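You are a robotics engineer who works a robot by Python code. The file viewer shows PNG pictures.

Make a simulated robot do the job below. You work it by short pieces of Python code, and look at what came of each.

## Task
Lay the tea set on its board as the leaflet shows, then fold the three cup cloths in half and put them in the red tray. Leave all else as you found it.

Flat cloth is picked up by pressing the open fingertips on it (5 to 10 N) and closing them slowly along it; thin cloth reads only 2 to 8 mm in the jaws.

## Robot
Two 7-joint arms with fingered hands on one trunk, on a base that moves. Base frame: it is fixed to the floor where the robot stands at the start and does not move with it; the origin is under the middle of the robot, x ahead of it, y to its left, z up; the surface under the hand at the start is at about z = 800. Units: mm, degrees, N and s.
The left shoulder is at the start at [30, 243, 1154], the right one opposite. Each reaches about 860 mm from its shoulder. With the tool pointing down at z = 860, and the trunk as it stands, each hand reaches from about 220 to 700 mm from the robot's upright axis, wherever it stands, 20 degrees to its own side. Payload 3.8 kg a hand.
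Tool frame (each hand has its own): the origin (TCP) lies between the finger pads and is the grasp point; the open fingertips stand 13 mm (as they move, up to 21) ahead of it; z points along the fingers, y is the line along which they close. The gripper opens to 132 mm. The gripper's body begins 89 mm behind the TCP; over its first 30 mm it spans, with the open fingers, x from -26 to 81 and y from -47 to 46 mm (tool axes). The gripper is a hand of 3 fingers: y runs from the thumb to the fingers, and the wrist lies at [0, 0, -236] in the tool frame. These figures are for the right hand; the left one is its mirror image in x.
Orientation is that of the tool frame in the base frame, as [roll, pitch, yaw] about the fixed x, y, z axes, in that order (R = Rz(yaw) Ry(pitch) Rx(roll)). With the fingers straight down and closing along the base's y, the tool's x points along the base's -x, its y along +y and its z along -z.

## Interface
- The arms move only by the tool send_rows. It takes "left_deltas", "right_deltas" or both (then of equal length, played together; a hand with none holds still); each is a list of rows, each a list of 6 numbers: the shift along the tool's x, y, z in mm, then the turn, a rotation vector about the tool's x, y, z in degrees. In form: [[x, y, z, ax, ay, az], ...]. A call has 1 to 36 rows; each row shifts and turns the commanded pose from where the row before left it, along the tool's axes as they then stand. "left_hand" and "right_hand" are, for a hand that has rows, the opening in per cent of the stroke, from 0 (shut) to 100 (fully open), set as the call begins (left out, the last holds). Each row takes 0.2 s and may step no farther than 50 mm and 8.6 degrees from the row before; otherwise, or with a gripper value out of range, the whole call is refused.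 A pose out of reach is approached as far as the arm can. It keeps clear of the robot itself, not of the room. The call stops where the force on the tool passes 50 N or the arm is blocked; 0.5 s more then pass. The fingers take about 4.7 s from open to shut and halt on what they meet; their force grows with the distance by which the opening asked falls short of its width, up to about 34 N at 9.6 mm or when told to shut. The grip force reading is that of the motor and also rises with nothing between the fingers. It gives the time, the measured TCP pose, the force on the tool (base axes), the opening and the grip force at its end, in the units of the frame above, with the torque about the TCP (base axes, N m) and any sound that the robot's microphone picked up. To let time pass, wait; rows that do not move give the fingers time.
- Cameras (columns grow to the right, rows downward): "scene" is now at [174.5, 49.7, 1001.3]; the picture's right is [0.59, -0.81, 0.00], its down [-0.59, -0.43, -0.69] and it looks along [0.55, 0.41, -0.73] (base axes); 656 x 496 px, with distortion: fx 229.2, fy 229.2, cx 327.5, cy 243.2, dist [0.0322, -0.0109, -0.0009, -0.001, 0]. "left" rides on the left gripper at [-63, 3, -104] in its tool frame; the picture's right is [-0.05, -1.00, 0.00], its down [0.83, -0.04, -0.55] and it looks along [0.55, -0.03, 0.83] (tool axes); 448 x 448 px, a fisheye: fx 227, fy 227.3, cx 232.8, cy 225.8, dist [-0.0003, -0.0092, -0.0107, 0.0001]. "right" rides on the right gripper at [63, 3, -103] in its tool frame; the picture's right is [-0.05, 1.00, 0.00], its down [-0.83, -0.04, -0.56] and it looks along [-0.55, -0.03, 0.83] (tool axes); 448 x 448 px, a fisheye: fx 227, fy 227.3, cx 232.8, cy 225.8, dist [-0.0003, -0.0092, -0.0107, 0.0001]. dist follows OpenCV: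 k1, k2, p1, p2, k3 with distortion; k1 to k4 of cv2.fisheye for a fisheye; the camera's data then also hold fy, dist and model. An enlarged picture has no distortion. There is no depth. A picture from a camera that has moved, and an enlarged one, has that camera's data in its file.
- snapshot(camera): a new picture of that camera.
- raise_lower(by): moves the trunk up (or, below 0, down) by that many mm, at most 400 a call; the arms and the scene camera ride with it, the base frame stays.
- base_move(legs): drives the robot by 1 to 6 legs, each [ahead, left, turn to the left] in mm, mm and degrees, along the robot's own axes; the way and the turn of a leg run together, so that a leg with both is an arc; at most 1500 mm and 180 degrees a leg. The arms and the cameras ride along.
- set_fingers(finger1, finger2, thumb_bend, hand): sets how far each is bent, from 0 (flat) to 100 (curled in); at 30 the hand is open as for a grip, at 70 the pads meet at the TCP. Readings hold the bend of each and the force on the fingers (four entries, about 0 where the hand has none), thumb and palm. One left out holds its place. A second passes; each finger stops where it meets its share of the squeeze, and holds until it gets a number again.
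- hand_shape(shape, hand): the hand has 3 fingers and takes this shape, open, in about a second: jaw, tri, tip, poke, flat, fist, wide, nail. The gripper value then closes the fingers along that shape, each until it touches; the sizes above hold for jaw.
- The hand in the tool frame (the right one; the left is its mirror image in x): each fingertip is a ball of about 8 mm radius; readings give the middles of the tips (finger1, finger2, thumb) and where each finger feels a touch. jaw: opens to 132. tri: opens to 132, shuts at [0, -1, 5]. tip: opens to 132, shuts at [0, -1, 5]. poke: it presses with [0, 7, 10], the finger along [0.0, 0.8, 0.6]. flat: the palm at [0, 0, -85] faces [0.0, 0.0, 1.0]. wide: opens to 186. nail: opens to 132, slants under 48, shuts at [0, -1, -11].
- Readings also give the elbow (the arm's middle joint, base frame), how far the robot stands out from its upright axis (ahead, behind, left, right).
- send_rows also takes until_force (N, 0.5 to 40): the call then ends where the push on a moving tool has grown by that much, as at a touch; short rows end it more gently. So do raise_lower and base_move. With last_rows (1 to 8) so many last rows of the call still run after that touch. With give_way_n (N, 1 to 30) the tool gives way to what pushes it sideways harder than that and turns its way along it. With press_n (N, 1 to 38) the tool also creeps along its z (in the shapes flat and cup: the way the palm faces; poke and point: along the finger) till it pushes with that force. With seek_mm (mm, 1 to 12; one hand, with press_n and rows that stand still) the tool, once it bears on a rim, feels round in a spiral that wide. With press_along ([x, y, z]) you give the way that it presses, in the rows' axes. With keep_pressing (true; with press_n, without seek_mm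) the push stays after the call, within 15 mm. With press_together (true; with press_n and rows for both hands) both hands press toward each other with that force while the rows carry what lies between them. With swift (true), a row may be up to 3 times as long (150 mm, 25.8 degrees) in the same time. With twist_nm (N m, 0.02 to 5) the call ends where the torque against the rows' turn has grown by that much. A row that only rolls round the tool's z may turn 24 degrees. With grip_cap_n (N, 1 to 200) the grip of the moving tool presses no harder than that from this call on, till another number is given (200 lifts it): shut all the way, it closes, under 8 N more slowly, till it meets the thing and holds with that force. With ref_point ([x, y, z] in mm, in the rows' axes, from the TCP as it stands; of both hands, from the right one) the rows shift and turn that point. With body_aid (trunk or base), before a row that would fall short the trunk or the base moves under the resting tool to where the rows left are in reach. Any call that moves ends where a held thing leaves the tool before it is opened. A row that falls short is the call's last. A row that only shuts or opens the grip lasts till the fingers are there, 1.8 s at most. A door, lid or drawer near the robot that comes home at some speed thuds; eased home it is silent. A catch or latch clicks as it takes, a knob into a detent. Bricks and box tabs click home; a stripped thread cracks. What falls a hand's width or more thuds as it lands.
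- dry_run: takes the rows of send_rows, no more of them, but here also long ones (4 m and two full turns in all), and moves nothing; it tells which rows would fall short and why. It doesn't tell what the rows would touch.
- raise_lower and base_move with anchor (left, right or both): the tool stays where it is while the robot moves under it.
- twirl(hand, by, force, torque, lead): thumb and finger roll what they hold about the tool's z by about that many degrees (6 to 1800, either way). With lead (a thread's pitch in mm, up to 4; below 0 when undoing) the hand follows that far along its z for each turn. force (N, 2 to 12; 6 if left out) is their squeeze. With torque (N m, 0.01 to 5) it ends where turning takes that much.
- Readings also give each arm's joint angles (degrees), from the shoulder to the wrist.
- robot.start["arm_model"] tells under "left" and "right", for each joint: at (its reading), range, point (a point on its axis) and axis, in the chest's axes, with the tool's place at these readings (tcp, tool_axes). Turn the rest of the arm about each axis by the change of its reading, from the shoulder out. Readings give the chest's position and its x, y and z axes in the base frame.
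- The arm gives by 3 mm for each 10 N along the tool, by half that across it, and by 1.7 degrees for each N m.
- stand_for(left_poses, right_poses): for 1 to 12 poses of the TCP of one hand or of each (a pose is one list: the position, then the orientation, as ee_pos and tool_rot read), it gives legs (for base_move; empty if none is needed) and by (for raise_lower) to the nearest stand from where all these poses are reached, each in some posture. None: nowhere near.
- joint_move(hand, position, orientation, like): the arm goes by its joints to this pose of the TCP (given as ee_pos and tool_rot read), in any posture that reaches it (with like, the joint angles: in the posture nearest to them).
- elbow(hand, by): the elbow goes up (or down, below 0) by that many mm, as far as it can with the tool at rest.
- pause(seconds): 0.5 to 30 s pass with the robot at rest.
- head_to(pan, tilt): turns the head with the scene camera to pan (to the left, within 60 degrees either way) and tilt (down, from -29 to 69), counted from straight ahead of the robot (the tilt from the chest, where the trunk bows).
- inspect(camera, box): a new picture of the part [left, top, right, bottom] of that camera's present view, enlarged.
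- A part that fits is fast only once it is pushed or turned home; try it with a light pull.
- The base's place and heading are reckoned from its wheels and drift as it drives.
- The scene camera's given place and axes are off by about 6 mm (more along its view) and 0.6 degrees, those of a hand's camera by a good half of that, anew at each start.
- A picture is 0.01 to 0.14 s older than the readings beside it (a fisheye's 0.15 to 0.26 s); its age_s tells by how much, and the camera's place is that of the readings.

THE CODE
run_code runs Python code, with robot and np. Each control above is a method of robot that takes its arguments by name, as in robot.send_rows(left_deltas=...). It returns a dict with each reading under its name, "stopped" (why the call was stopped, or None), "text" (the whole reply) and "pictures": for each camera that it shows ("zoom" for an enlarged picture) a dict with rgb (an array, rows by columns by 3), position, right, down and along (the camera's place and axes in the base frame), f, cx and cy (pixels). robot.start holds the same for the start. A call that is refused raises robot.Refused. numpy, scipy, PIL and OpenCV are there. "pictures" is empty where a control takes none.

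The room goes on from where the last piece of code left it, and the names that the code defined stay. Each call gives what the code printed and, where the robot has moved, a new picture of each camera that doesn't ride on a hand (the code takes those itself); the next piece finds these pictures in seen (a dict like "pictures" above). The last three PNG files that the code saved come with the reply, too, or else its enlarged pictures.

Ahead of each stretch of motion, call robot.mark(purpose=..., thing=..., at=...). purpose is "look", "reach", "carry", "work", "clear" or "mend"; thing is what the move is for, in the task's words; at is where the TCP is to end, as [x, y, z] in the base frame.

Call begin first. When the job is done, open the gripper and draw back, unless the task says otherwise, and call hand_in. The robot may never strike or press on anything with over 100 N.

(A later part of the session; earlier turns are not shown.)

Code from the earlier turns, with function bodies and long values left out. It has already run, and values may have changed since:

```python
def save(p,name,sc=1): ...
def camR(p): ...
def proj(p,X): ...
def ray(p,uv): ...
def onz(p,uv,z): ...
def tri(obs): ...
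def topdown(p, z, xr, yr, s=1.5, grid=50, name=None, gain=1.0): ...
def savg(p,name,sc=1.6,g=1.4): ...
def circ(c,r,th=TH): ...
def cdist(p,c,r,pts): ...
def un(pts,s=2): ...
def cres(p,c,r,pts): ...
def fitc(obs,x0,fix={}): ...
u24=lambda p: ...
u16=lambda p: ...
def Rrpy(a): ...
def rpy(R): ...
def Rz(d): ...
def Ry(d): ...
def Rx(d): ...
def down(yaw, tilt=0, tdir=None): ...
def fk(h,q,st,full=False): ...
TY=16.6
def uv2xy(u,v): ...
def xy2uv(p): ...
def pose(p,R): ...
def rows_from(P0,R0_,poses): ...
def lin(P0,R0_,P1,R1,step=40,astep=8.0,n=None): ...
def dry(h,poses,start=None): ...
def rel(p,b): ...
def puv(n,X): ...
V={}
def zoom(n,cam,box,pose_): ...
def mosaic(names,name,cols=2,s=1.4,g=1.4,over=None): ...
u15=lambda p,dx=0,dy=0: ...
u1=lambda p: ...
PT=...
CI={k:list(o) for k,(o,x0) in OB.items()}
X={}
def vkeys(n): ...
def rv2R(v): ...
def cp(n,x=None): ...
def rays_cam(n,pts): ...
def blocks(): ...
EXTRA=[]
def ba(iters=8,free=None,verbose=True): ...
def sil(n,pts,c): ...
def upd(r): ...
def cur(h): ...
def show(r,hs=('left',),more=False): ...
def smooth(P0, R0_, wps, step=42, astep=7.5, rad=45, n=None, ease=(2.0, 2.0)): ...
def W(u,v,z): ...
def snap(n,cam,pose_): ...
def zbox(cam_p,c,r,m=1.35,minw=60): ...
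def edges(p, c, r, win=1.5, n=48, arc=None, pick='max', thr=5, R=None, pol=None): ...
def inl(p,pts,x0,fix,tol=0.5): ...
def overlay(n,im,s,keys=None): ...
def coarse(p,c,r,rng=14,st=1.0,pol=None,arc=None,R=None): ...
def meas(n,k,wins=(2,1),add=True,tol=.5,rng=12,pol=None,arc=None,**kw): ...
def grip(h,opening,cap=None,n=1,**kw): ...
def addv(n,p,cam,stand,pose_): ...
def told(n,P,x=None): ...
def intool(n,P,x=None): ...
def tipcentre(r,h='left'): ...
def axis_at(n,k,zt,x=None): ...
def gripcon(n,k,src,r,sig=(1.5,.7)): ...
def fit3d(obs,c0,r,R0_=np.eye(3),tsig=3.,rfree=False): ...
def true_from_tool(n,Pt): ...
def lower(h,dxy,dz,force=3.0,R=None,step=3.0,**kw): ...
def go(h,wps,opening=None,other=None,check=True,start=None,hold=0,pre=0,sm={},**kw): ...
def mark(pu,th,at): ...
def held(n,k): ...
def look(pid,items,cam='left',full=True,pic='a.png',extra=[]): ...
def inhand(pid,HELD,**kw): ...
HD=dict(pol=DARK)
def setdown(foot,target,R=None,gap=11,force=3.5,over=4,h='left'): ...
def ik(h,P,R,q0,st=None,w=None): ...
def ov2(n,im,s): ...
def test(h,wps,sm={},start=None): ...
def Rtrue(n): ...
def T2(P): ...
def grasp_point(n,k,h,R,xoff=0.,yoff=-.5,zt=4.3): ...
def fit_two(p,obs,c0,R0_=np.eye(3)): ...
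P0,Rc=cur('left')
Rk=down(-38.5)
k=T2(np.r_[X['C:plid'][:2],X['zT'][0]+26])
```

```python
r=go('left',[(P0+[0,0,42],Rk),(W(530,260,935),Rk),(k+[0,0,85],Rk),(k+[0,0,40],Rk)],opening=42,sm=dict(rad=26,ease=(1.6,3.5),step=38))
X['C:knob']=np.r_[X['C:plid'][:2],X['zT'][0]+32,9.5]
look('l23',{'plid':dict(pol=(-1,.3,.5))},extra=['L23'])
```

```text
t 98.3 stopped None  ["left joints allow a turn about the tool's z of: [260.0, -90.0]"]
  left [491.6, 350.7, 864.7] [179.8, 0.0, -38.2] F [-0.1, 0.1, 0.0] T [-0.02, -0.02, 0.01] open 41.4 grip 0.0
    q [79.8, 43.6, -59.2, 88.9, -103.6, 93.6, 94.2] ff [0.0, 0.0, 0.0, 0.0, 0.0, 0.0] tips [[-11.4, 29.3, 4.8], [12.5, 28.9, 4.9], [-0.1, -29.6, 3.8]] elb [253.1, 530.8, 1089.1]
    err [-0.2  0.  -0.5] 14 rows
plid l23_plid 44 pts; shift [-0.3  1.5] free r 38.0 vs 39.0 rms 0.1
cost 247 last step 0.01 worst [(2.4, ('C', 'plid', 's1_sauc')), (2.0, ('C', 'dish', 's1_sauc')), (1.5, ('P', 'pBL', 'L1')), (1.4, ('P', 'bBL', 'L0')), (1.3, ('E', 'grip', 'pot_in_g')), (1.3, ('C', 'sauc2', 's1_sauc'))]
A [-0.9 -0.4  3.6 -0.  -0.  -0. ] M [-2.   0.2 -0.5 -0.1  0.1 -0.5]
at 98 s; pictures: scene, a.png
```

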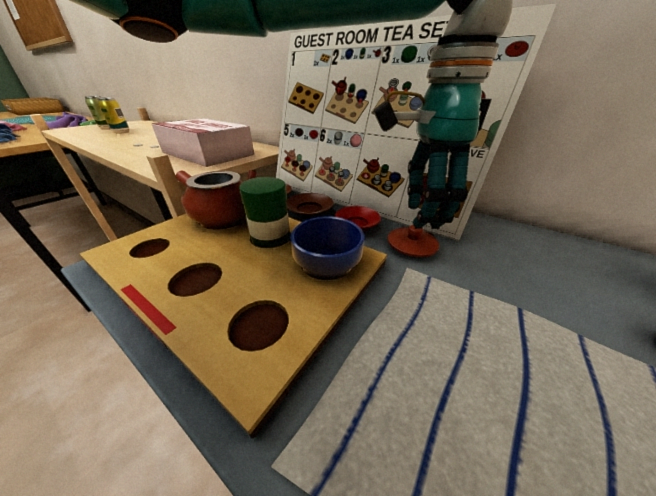

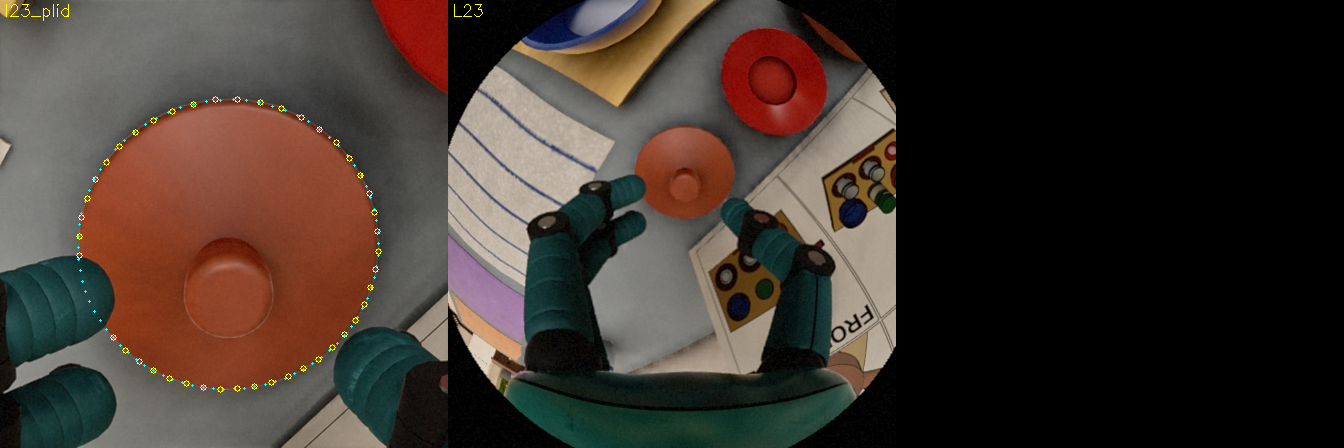

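```python
CI['plid']=[o for o in CI['plid'] if o[0] not in('s1_sauc','L0')]; CI['dish']=[o for o in CI['dish'] if o[0] not in('s1_sauc',)]
PT['sBL'].append(('L23',u1([(614-448,142)]))); PT['bBR'].append(('L23',u1([(619-448,105)])))
zoom('l23_dish','left',zbox(cp('L23'),X['C:dish'][:3],48,m=1.1),'l23'); meas('l23_dish','dish',pol=(-1,1,1),rng=5)
ba(); print(X['A:l23'],X['C:plid'],X['C:dish'])
print('knob',tri([(cp('s1_sauc'),un([(1058,543)])),(cp('l1_plid'),u15([(990,383)],672)),(cp('l23_plid'),[(229,299)])]))
Pg=told('L23',np.r_[X['C:plid'][:2],X['zT'][0]+26.5])-Rk@np.array([0,2.0,4.4]); print(Pg)
```

```text
dish l23_dish 44 pts; shift [-0.3  0.1] free r 39.6 vs 39.8 rms 0.21
cost 245 last step 0.01 worst [(1.7, ('P', 'bBR', 'L23')), (1.5, ('P', 'pBL', 'L1')), (1.4, ('P', 'bBL', 'L0')), (1.3, ('E', 'grip', 'pot_in_g')), (1.3, ('C', 'sauc2', 's1_sauc')), (1.2, ('C', 'pot_rim', 's2_pot'))]
[-0.7 -0.8  3.9  0.  -0.   0. ] [491.4 347.8 809.1  38.9] [462.4 443.5 821.6  39.6]
knob (array([491.8, 347.9, 832.1]), array([0.2, 0.3, 0.3]))
[493.9 353.  826.2]
at 98 s; pictures: 284_zoom.png
```

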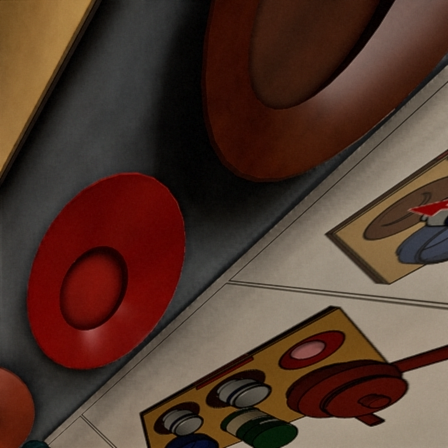

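```python
import time
time.sleep(0.5)
look('l24',{'plid':dict(pol=(-1,.3,.5)),'dish':dict(pol=(-1,1,1))},pic=None); print(V['L24']['p']['age_s'],V['L24']['p']['position'],V['L23']['p']['position'])
```

```text
plid l24_plid 44 pts; shift [-0.7  1.6] free r 37.8 vs 38.9 rms 0.08
dish l24_dish 43 pts; shift [-0. -1.] free r 38.6 vs 39.6 rms 0.17
cost 249 last step 0.01 worst [(1.7, ('P', 'bBR', 'L23')), (1.5, ('P', 'pBL', 'L1')), (1.5, ('P', 'bBL', 'L0')), (1.3, ('E', 'grip', 'pot_in_g')), (1.3, ('C', 'sauc2', 's1_sauc')), (1.2, ('C', 'pot_rim', 's2_pot'))]
A [-0.6 -0.5  3.6 -0.  -0.  -0. ] M [-2.   0.3 -0.7 -0.1  0.1 -0.5]
0.242 [440.3 387.9 968.9] [440.3 387.9 968.9]
at 98 s; pictures: 286_zoom.png, 287_zoom.png
```

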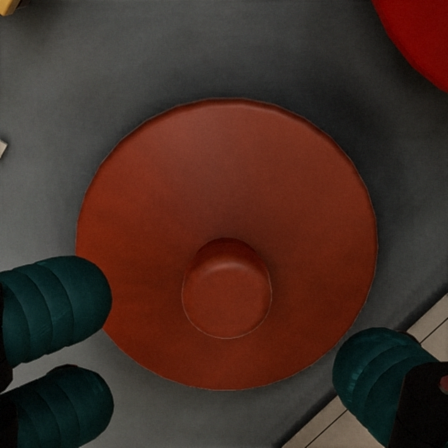

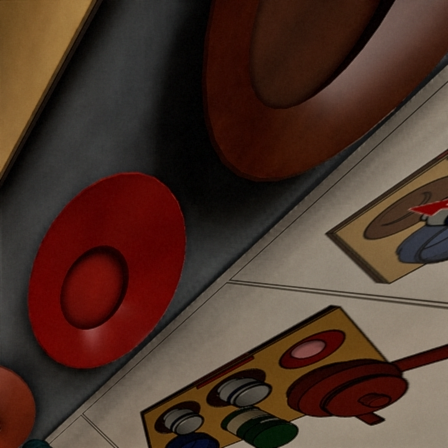

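```python
for k_ in CI: CI[k_]=[o for o in CI[k_] if not o[0].startswith('l24')]
r=upd(robot.pause(seconds=0.5)); print(r['left_ee_pos'])
look('l25',{'plid':dict(pol=(-1,.3,.5)),'dish':dict(pol=(-1,1,1))},pic='a.png')
```

```text
[491.4, 350.9, 865.0]
plid l25_plid 44 pts; shift [0.5 0.7] free r 39.1 vs 38.9 rms 0.12
dish l25_dish 41 pts; shift [0.3 1.3] free r 40.0 vs 39.6 rms 0.2
cost 246 last step 0.01 worst [(1.7, ('P', 'bBR', 'L23')), (1.5, ('P', 'pBL', 'L1')), (1.4, ('P', 'bBL', 'L0')), (1.3, ('E', 'grip', 'pot_in_g')), (1.3, ('C', 'sauc2', 's1_sauc')), (1.2, ('C', 'pot_rim', 's2_pot'))]
A [-0.2 -0.7 -0.5 -0.   0.  -0. ] M [-2.   0.3 -0.5 -0.1  0.1 -0.5]
at 99 s; pictures: scene, a.png
```

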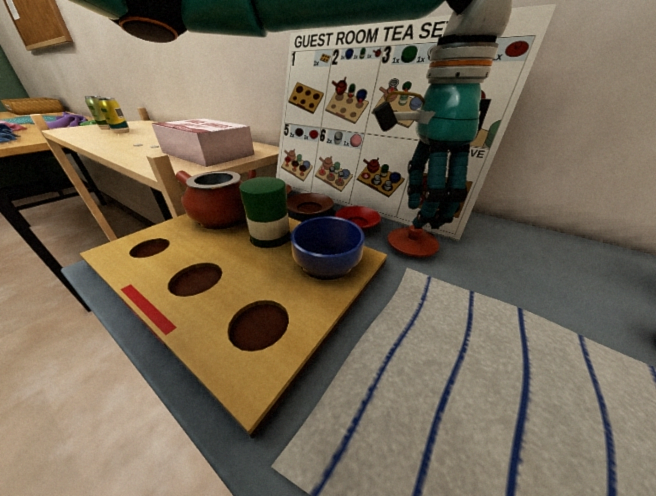

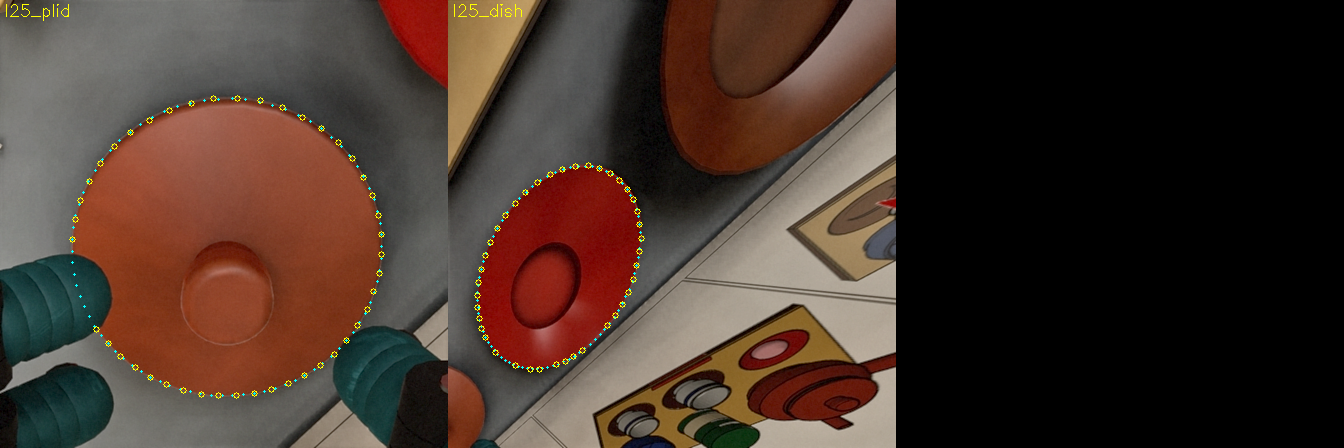

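```python
LAG={'l2','l6','l7','l9','l11','l13','l14','l17','l18','l20','l23','l24'}
_blocks=blocks
def blocks():
    B=_blocks(); out=[]
    for ks,f,tag in B:
        if tag[0]=='prior' and tag[1][:2]=='A:' and tag[1][2:] in LAG: out.append((ks,lambda x,k=tag[1]:x[k]/np.array([5,5,5,.4,.4,.4]),tag))
        else: out.append((ks,f,tag))
    return out
ba(); print(X['M:left'],X['zT'],X['zB'],X['B:2'])
Pg=told('L25',np.r_[X['C:plid'][:2],X['zT'][0]+26.5])-Rk@np.array([0,2.0,4.4]); print(Pg)
r=go('left',[(Pg,Rk)],sm=dict(step=14,ease=(1.5,2.5)))
if r and not r['stopped']:
    r=grip('left',0,cap=10); print(r.get('left_touch'))
    X['C:plid_g']=X['C:plid'].copy(); EXTRA.append((['C:plid_g','C:plid'],lambda x:(x['C:plid_g'][2:]-x['C:plid'][2:])/.3,('E','same')))
    look('l26',{'dish':dict(pol=(-1,1,1)),'plid_g':dict(rng=5,pol=(-1,.3,.5))},extra=['L26'])
    savg(zoom('s26','scene',[370,185,470,270],'s16'),'b.png',1.4); print(X['C:plid_g'],X['C:plid'])
```

```text
cost 225 last step 0.01 worst [(1.5, ('P', 'bBR', 'L23')), (1.4, ('P', 'pBL', 'L1')), (1.4, ('P', 'bBL', 'L0')), (1.3, ('C', 'sauc2', 's1_sauc')), (1.3, ('E', 'grip', 'pot_in_g')), (1.2, ('C', 'pot_rim', 's2_pot'))]
[-2.1 -0.1 -0.2 -0.1  0.2 -0.5] [799.1] [817.9] [-0.4 -2.4 -0. ]
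[493.4 353.5 829.9]
t 100.2 stopped None  ["left joints allow a turn about the tool's z of: [260.0, -80.0]"]
  left [493.3, 353.5, 829.8] [-179.7, 0.0, -38.8] F [0.1, -0.3, 0.2] T [0.05, 0.0, 0.0] open 41.4 grip 0.2
    q [77.4, 42.3, -61.0, 86.9, -106.6, 90.2, 92.6] ff [0.1, 0.0, 0.0, 0.1, 0.1, 0.0] tips [[-11.4, 29.3, 4.8], [12.5, 28.9, 4.9], [-0.1, -29.6, 3.8]] elb [250.0, 528.0, 1073.0]
    err [-0.1 -0.  -0.1] 5 rows
t 102.3 stopped None  ["left joints allow a turn about the tool's z of: [260.0, -80.0]"]
  left [493.6, 353.7, 830.5] [-179.8, 0.0, -38.7] F [0.3, 0.3, 1.0] T [-0.02, -0.01, 0.01] open 10.4 grip 9.7
    q [77.4, 42.4, -61.0, 86.9, -106.5, 90.3, 92.6] ff [4.0, 6.2, 0.0, 0.1, 10.0, 0.1] tips [[-11.6, 12.0, 5.3], [12.4, 14.1, 4.1], [0.0, -14.1, 3.4]] elb [250.0, 528.0, 1074.0]
[[-7.1, 7.7, 5.8], [8.4, 9.4, 7.2], [0.8, -6.8, 4.4]]
dish l26_dish 38 pts; shift [0.5 1.4] free r 39.7 vs 39.7 rms 0.22
plid_g l26_plid_g 31 pts; shift [0.7 1.8] free r 38.8 vs 38.9 rms 0.15
cost 227 last step 0.01 worst [(1.5, ('P', 'bBR', 'L23')), (1.4, ('P', 'pBL', 'L1')), (1.4, ('P', 'bBL', 'L0')), (1.3, ('C', 'sauc2', 's1_sauc')), (1.3, ('E', 'grip', 'pot_in_g')), (1.2, ('C', 'pot_rim', 's2_pot'))]
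A [-0.3 -1.  -0.  -0.   0.  -0. ] M [-2.1 -0.1 -0.2 -0.1  0.2 -0.5]
[491.9 348.4 809.1  38.8] [491.6 347.9 809.1  38.9]
at 102 s; pictures: scene, a.png, b.png
```

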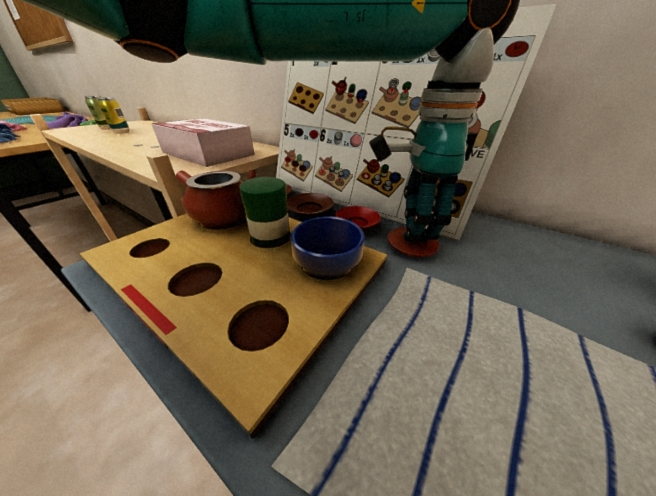

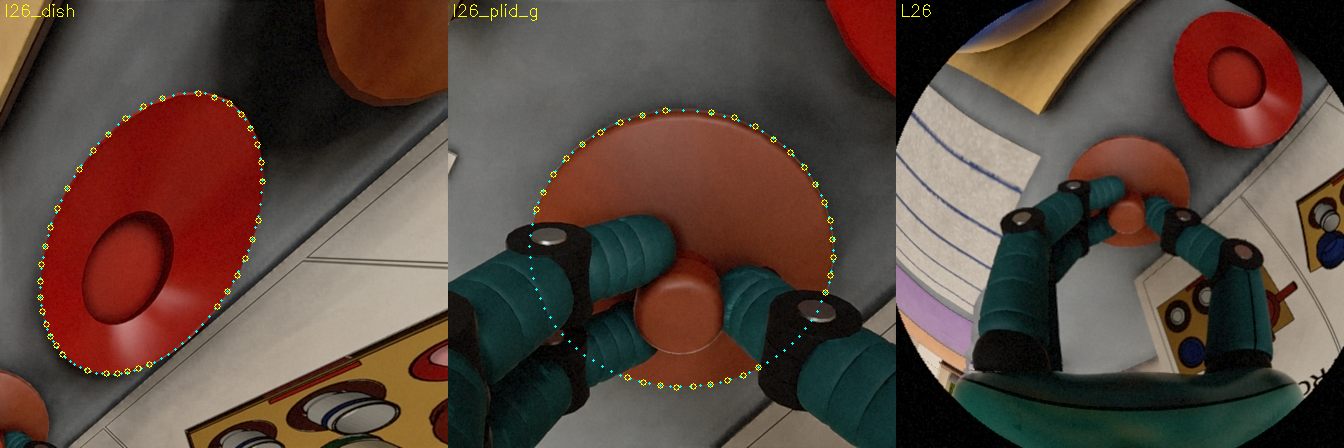

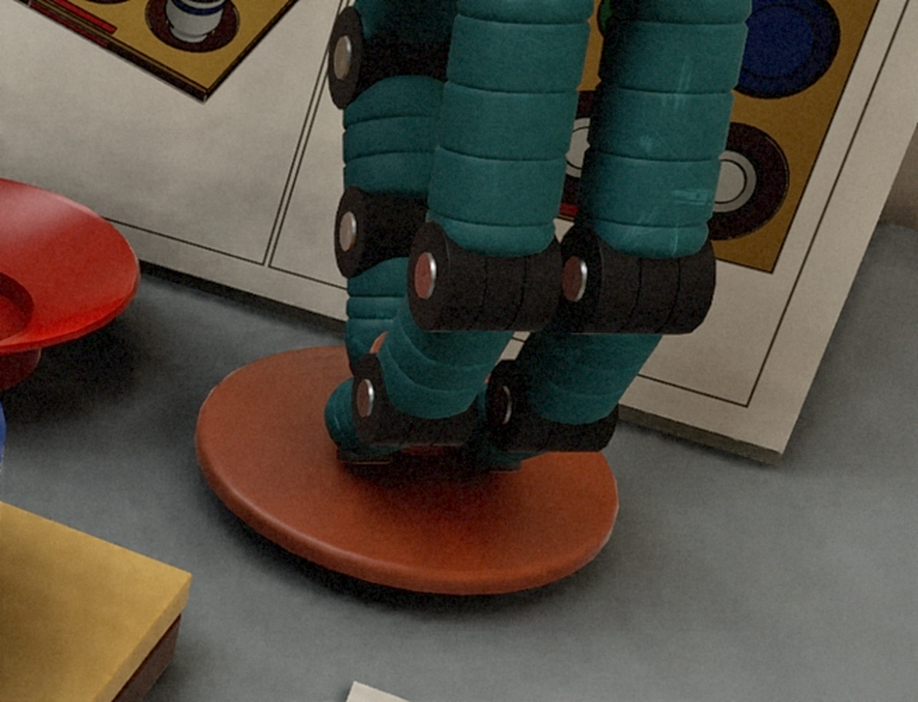

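```python
HELD=held('L26','plid_g'); print(HELD)
P0,Rc=cur('left'); tg=X['C:str2'][:3].copy(); tg[:2]+=.25*(X['C:pot2'][:2]-tg[:2])
Pq=T2(tg)+[0,0,7]-Rc@HELD['foot']; print(Pq); mark('carry','teapot lid',Pq+[0,0,-14])
r=go('left',[(P0+[-4,0,70],Rc),(W(515,285,958),Rc),(np.r_[Pq[:2],960],Rc),(Pq,Rc)],hold=2,sm=dict(step=34,rad=32,ease=(3,4)))
look('l27',{'hFL':HD,'hFM':HD},pic=None)
f0,f1=inhand('l27',HELD,win=2,pol=(-1,.3,.5),arc=(90,195)); print(tg)
zoom('s27','scene',[165,140,265,230],'s16')
ps=cp('s27'); c0=true_from_tool('L27',HELD['rim']); 
X['C:tmp']=np.r_[c0,HELD['r']]
mosaic(['l27_held','s27'],'a.png',s=1.3,over=lambda n,im,s:overlay(n,im,s,['tmp','str2'])); X.pop('C:tmp');
```

```text
{'foot': array([-0.1,  1.8, 31.4]), 'rim': array([-0.1,  1.8, 21.4]), 'r': np.float64(38.8369586595566), 'h': np.float64(9.995332532868133)}
[279.6 588.8 925.9]
t 106.1 stopped None  ["left joints allow a turn about the tool's z of: [240.0, -100.0]"]
  left [279.7, 588.9, 926.3] [-180.0, 0.4, -38.9] F [0.0, 0.1, -0.6] T [-0.02, 0.0, 0.01] open 10.1 grip 9.6
    q [53.9, 100.6, -44.7, 116.6, -82.9, 79.1, 68.5] ff [3.9, 5.5, 0.0, 0.1, 9.3, 0.1] tips [[-11.6, 12.0, 5.3], [12.4, 14.1, 4.1], [0.0, -14.1, 3.4]] elb [-7.0, 647.0, 1217.0]
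    err [0.1 0.1 0.4] 18 rows
hFL l27_hFL 48 pts; shift [-0.1  0.3] free r 23.5 vs 23.5 rms 0.15
hFM l27_hFM 48 pts; shift [0.  0.8] free r 28.8 vs 28.9 rms 0.17
cost 229 last step 0.01 worst [(1.6, ('P', 'bBR', 'L23')), (1.4, ('P', 'pBL', 'L1')), (1.4, ('P', 'bBL', 'L0')), (1.3, ('C', 'sauc2', 's1_sauc')), (1.3, ('E', 'grip', 'pot_in_g')), (1.2, ('C', 'pot_rim', 's2_pot'))]
A [-0.  -0.1  0.2 -0.1 -0.  -0. ] M [-2.1 -0.1 -0.2 -0.1  0.2 -0.5]
in hand: 38 pts rim shift [ 0.3 -0.8 -6.3] tilt [0.1 0.1] err 0.25 | foot rigid [278.3 584.6 895.2] fit [278.7 583.8 888.9]
[278.4 584.8 887.5]
at 106 s; pictures: scene, a.png
```

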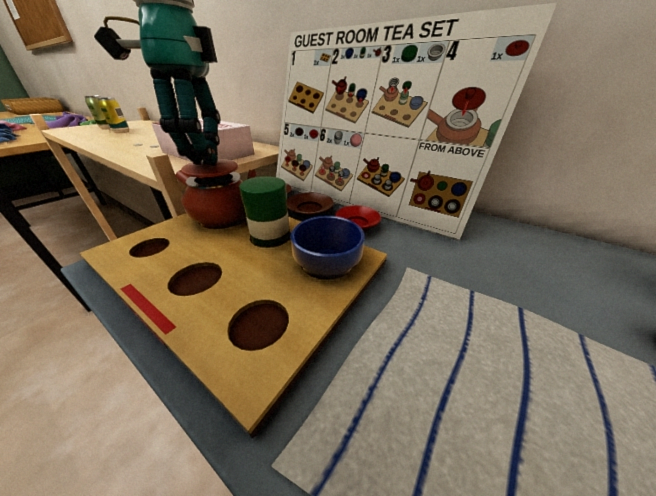

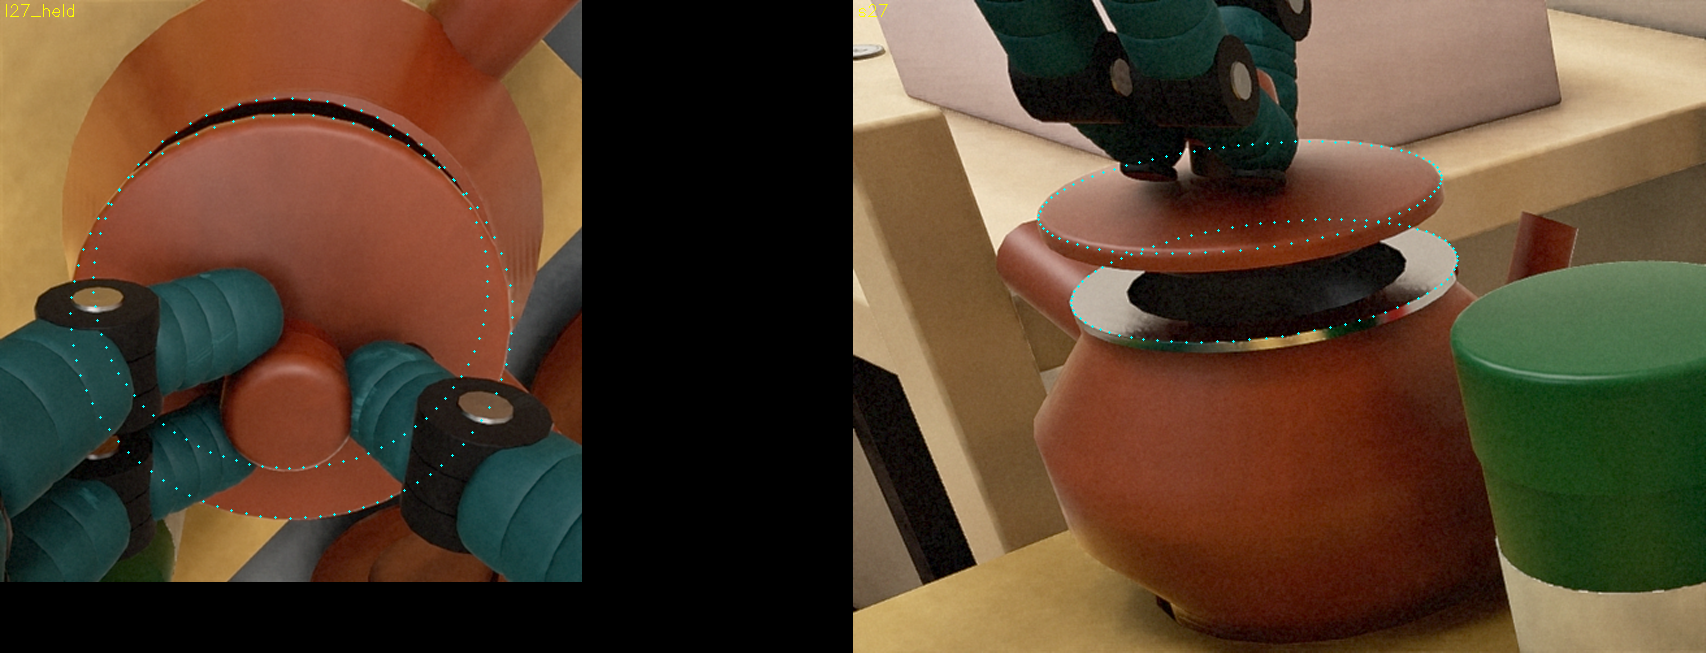

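```python
r=lower('left',[0,0],19,force=2.5,step=2.7)
savg(zoom('s28','scene',[165,140,265,230],'s16'),'a.png',1.4)
```

```text
t 108.2 stopped stopped in row 8 (left hand): the force on the tool changed by as much as was asked; the commanded pose now lies on the row's line, as far along as the tool got  ["left joints allow a turn about the tool's z of: [240.0, -100.0]", "stopped in row 8 (left hand): the force on the tool changed by as much as was asked; the commanded pose now lies on the row's line, as far along as the tool got"]
  left [280.1, 589.0, 911.5] [-180.0, 0.4, -38.9] F [-0.1, 0.2, 0.8] T [-0.04, -0.02, 0.01] open 10.1 grip 9.8
    q [52.7, 99.6, -45.5, 116.4, -84.6, 77.6, 68.8] ff [4.0, 6.1, 0.1, 0.0, 9.6, 0.1] tips [[-11.6, 12.0, 5.3], [12.4, 14.1, 4.1], [0.0, -14.1, 3.4]] elb [-5.1, 648.1, 1210.9]
    went [  0.4   0.1 -14.8]
at 108 s; pictures: scene, a.png
```

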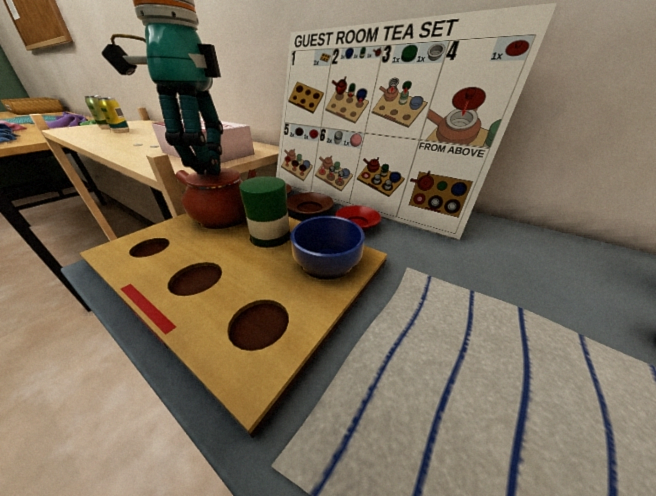

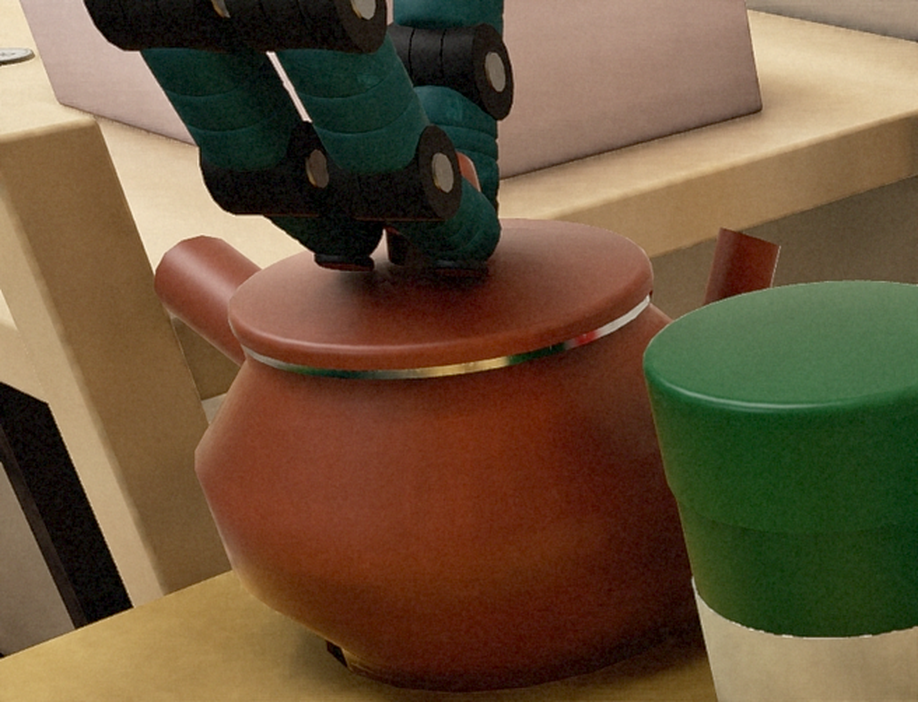

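```python
P0,Rc=cur('left'); mark('clear','teapot lid',P0); r=grip('left',32)
Rs=down(TY-45); s=T2(X['C:sauc1']); mark('reach','brown saucer',s+[0,0,2])
r=go('left',[(P0+[0,0,42],Rc),(np.r_[s[:2],945],Rs),(s+[0,0,42],Rs)],opening=110,hold=3,sm=dict(rad=26,ease=(2,3),step=22))
for k_ in ['sauc1','sauc2']: CI[k_]=[o for o in CI[k_] if o[0] not in('s1_sauc',)]
look('l29',{'sauc1':dict(pol=(-.3,.5,1)),'sauc2':dict(pol=(-.3,.5,1)),'dish':dict(pol=(-1,1,1))},extra=['L29'])
print(X['C:sauc1'],X['C:sauc2'],X['C:dish'])
savg(zoom('s29','scene',[275,170,395,245],'s16'),'b.png',1.8)
```

```text
t 109.3 stopped None  ["left joints allow a turn about the tool's z of: [240.0, -100.0]"]
  left [280.0, 589.1, 911.4] [-180.0, 0.4, -38.9] F [-0.2, 0.0, 0.2] T [-0.01, -0.04, 0.01] open 30.2 grip 0.1
    q [52.7, 99.6, -45.5, 116.5, -84.6, 77.6, 68.8] ff [0.0, 0.1, 0.0, 0.1, 0.0, 0.0] tips [[-12.2, 23.6, 5.0], [12.6, 23.4, 5.3], [-0.7, -24.8, 5.9]] elb [-5.1, 648.1, 1210.9]
t 113.0 stopped None  ["left joints allow a turn about the tool's z of: [250.0, -90.0]"]
  left [428.3, 546.0, 862.4] [-179.9, -0.4, -28.2] F [0.2, -0.3, 0.4] T [0.06, 0.03, 0.01] open 108.4 grip 0.1
    q [66.6, 67.7, -50.6, 91.9, -99.2, 88.8, 82.1] ff [0.0, 0.0, 0.0, 0.0, 0.1, 0.0] tips [[-11.6, 63.4, 5.0], [11.8, 63.4, 5.1], [0.1, -63.1, 3.9]] elb [138.0, 621.8, 1108.0]
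    err [0.5 0.  0.7] 18 rows
sauc1 l29_sauc1 44 pts; shift [0.1 0.6] free r 48.1 vs 47.8 rms 0.19
sauc2 l29_sauc2 26 pts; shift [-0.3  1.6] free r 48.3 vs 47.7 rms 0.23
dish l29_dish 33 pts; shift [-0.8  1.2] free r 40.0 vs 39.7 rms 0.19
cost 231 last step 0.01 worst [(1.7, ('P', 'bBR', 'L23')), (1.5, ('P', 'pBL', 'L1')), (1.4, ('P', 'bBL', 'L0')), (1.3, ('E', 'grip', 'pot_in_g')), (1.2, ('C', 'pot_rim', 's2_pot')), (1.2, ('C', 'bowl_foot', 's1_mid'))]
A [ 0.6 -0.9 -0.7 -0.   0.  -0. ] M [-2.1 -0.  -0.3 -0.1  0.2 -0.5]
[427.7 543.  820.4  47.7] [396.1 648.5 820.6  47.7] [462.5 444.1 821.1  39.8]
at 113 s; pictures: scene, a.png, b.png
```

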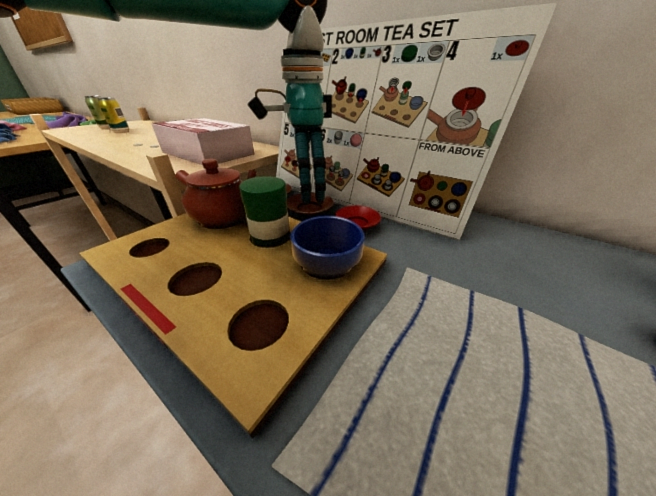

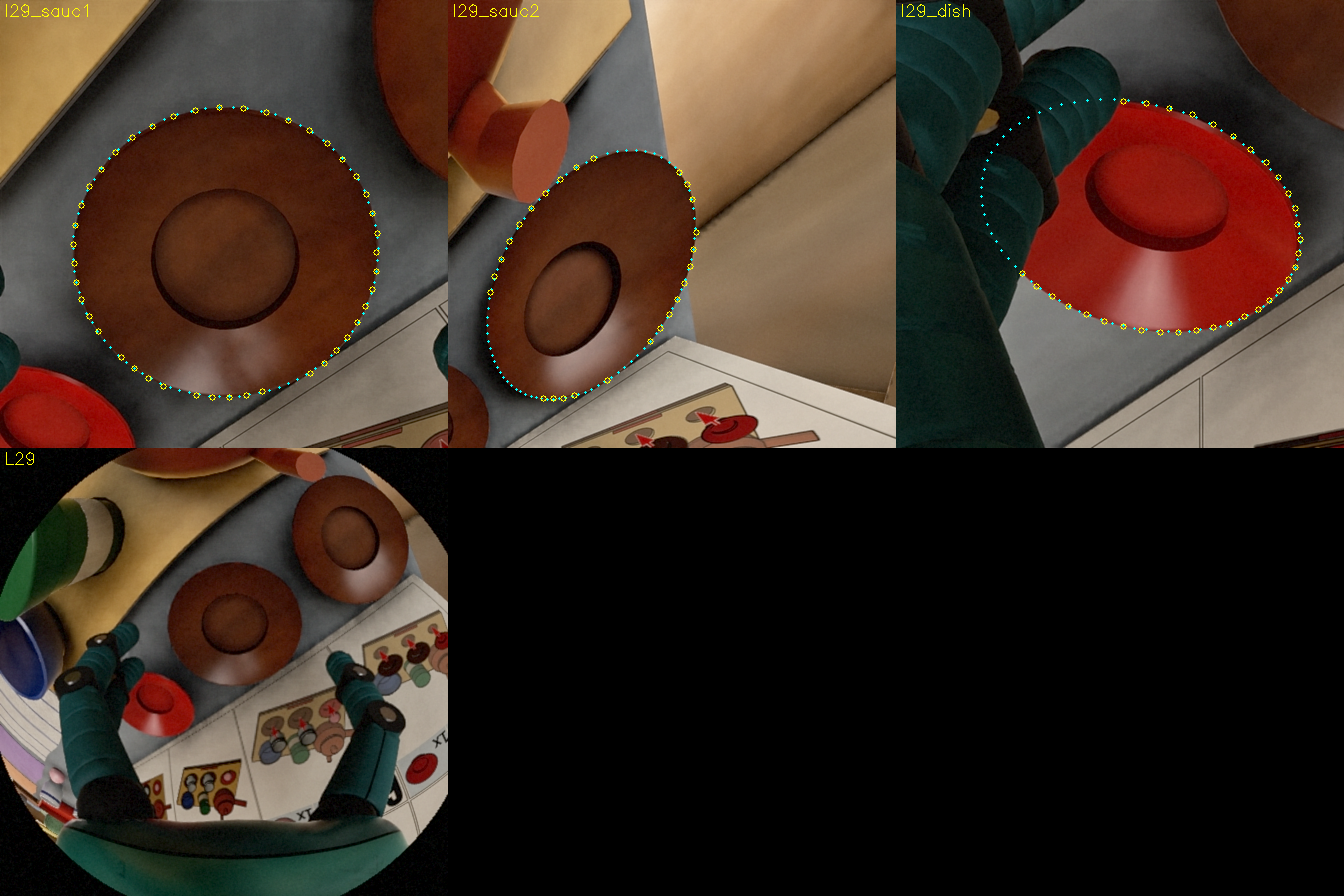

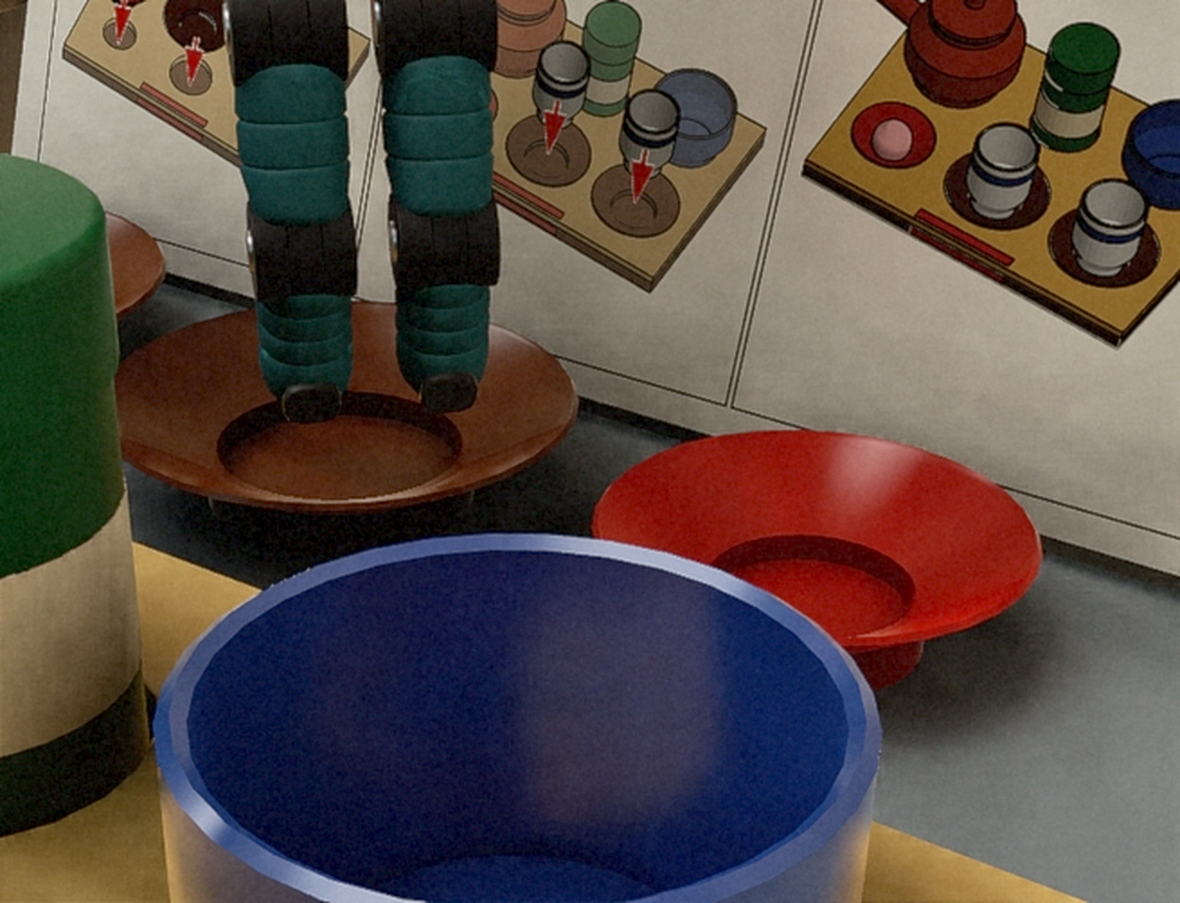

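```python
Pg=grasp_point('L29','sauc1',20.8,Rs,0,-0.3,4.5); print(Pg)
r=go('left',[(Pg,Rs)],sm=dict(step=14,ease=(1.5,2.5)))
if r and not r['stopped']:
    r=grip('left',0,cap=10); print(r.get('left_touch'))
    X['C:s1_g']=X['C:sauc1'].copy()
    look('l30',{'sauc2':dict(pol=(-.3,.5,1))},pic=None,full=False)
    HELD=held('L30','s1_g'); f0,f1=inhand('l30',HELD,win=3,pol=(-.3,.5,1)); X.pop('C:s1_g')
    zoom('s30','scene',[275,170,375,245],'s16'); mosaic(['l30_held','s30'],'a.png',s=1.3,over=lambda n,im,s:overlay(n,im,s,['sauc1']))
```

```text
[427.1 546.5 825.2]
t 114.3 stopped None  ["left joints allow a turn about the tool's z of: [250.0, -90.0]"]
  left [427.4, 546.6, 824.9] [-179.9, 0.2, -28.2] F [0.0, 0.0, -0.3] T [0.0, 0.01, 0.01] open 108.4 grip 0.1
    q [64.2, 65.6, -52.3, 89.9, -101.9, 85.6, 81.5] ff [0.1, 0.0, 0.0, 0.0, 0.0, 0.1] tips [[-11.6, 63.4, 5.0], [11.8, 63.4, 5.1], [0.1, -63.1, 3.9]] elb [139.0, 618.0, 1090.8]
    err [ 0.3  0.1 -0.3] 5 rows
t 116.2 stopped None  ["left joints allow a turn about the tool's z of: [250.0, -90.0]"]
  left [427.5, 546.6, 825.3] [-179.8, 0.2, -28.2] F [0.4, 0.1, 0.0] T [0.02, 0.04, 0.01] open 74.9 grip 9.0
    q [64.2, 65.6, -52.2, 89.9, -102.0, 85.6, 81.5] ff [0.0, 0.1, 0.1, 0.1, 0.3, 0.0] tips [[-11.4, 40.9, 4.6], [11.8, 41.0, 6.6], [0.0, -43.5, 4.0]] elb [139.0, 618.0, 1090.8]
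[None, None, [0.1, -39.2, 12.3]]
sauc2 l30_sauc2 24 pts; shift [0.  1.4] free r 48.2 vs 47.7 rms 0.24
cost 1 last step 0.02 worst [(0.2, ('prior', 'A:l30')), (0.1, ('C', 'sauc2', 'l30_sauc2'))]
A [ 0.3 -0.2 -1.  -0.1 -0.  -0. ] M [-2.1 -0.  -0.3 -0.1  0.2 -0.5]
in hand: 47 pts rim shift [0.8 2.  0.5] tilt [-1.9  0.4] err 1.76 | foot rigid [427.7 543.  799.2] fit [428.4 544.3 799.7]
at 116 s; pictures: scene, a.png
```

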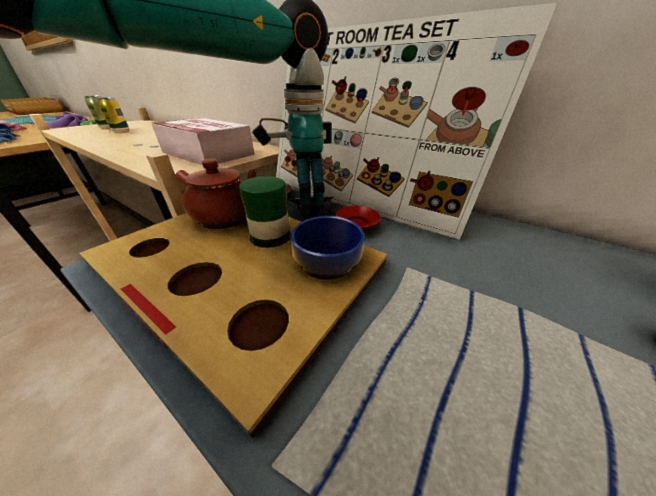

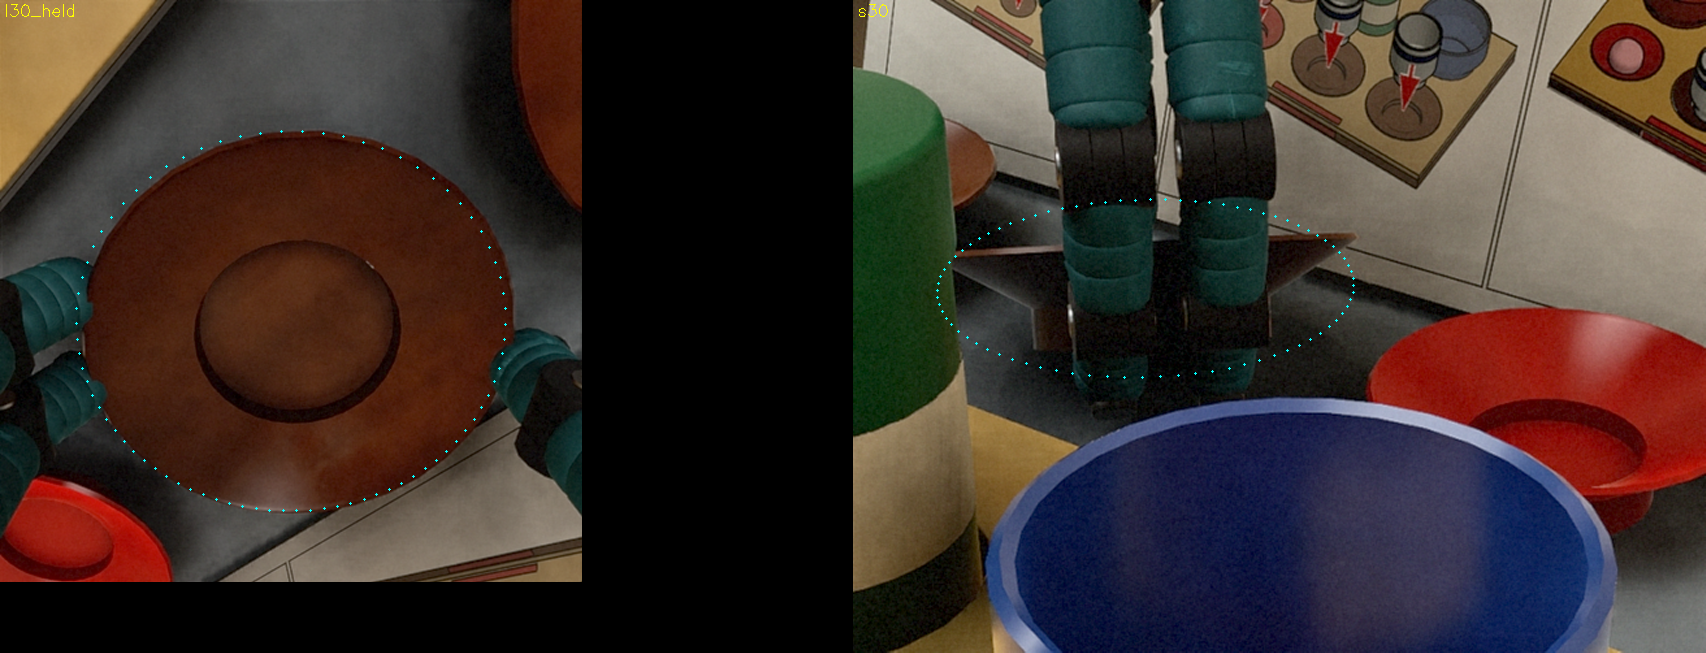

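```python
r0_=robot.snapshot(camera='left'); print(r0_['text'])
snap('L31','left','l31'); zoom('s31','scene',[275,170,375,245],'s16'); mosaic(['L31','s31'],'a.png',s=1.5)
```

```text
taken
at 116 s; pictures: a.png
```

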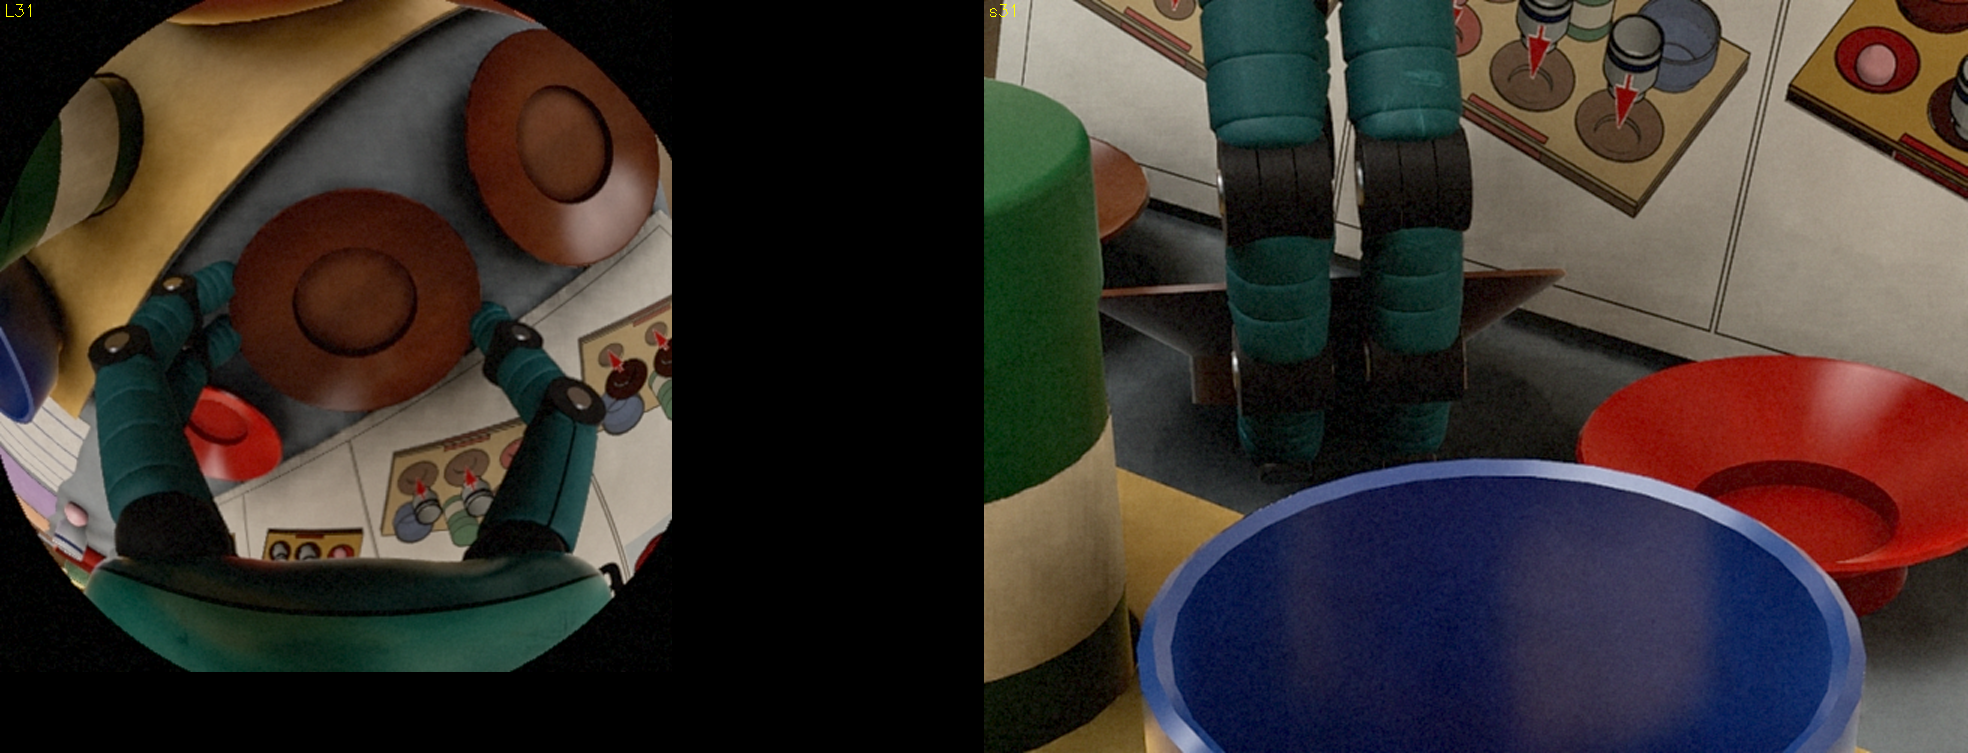

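```python
mark('mend','brown saucer',cur('left')[0]); r=grip('left',112,n=3)
snap('L32','left','l32'); zoom('s32','scene',[275,170,375,245],'s16'); mosaic(['L32','s32'],'a.png',s=1.5,over=lambda n,im,s:overlay(n,im,s,['sauc1']))
```

```text
t 117.8 stopped None  ["left joints allow a turn about the tool's z of: [250.0, -90.0]"]
  left [427.4, 546.5, 825.2] [-179.8, 0.2, -28.2] F [0.0, -0.2, 0.0] T [0.02, 0.02, 0.01] open 110.9 grip 0.2
    q [64.2, 65.6, -52.2, 89.9, -101.9, 85.6, 81.5] ff [0.1, 0.1, 0.0, 0.0, 0.0, 0.0] tips [[-12.7, 64.3, 5.1], [12.4, 63.8, 5.7], [0.7, -64.6, 4.4]] elb [139.0, 618.0, 1090.8]
at 118 s; pictures: scene, a.png
```

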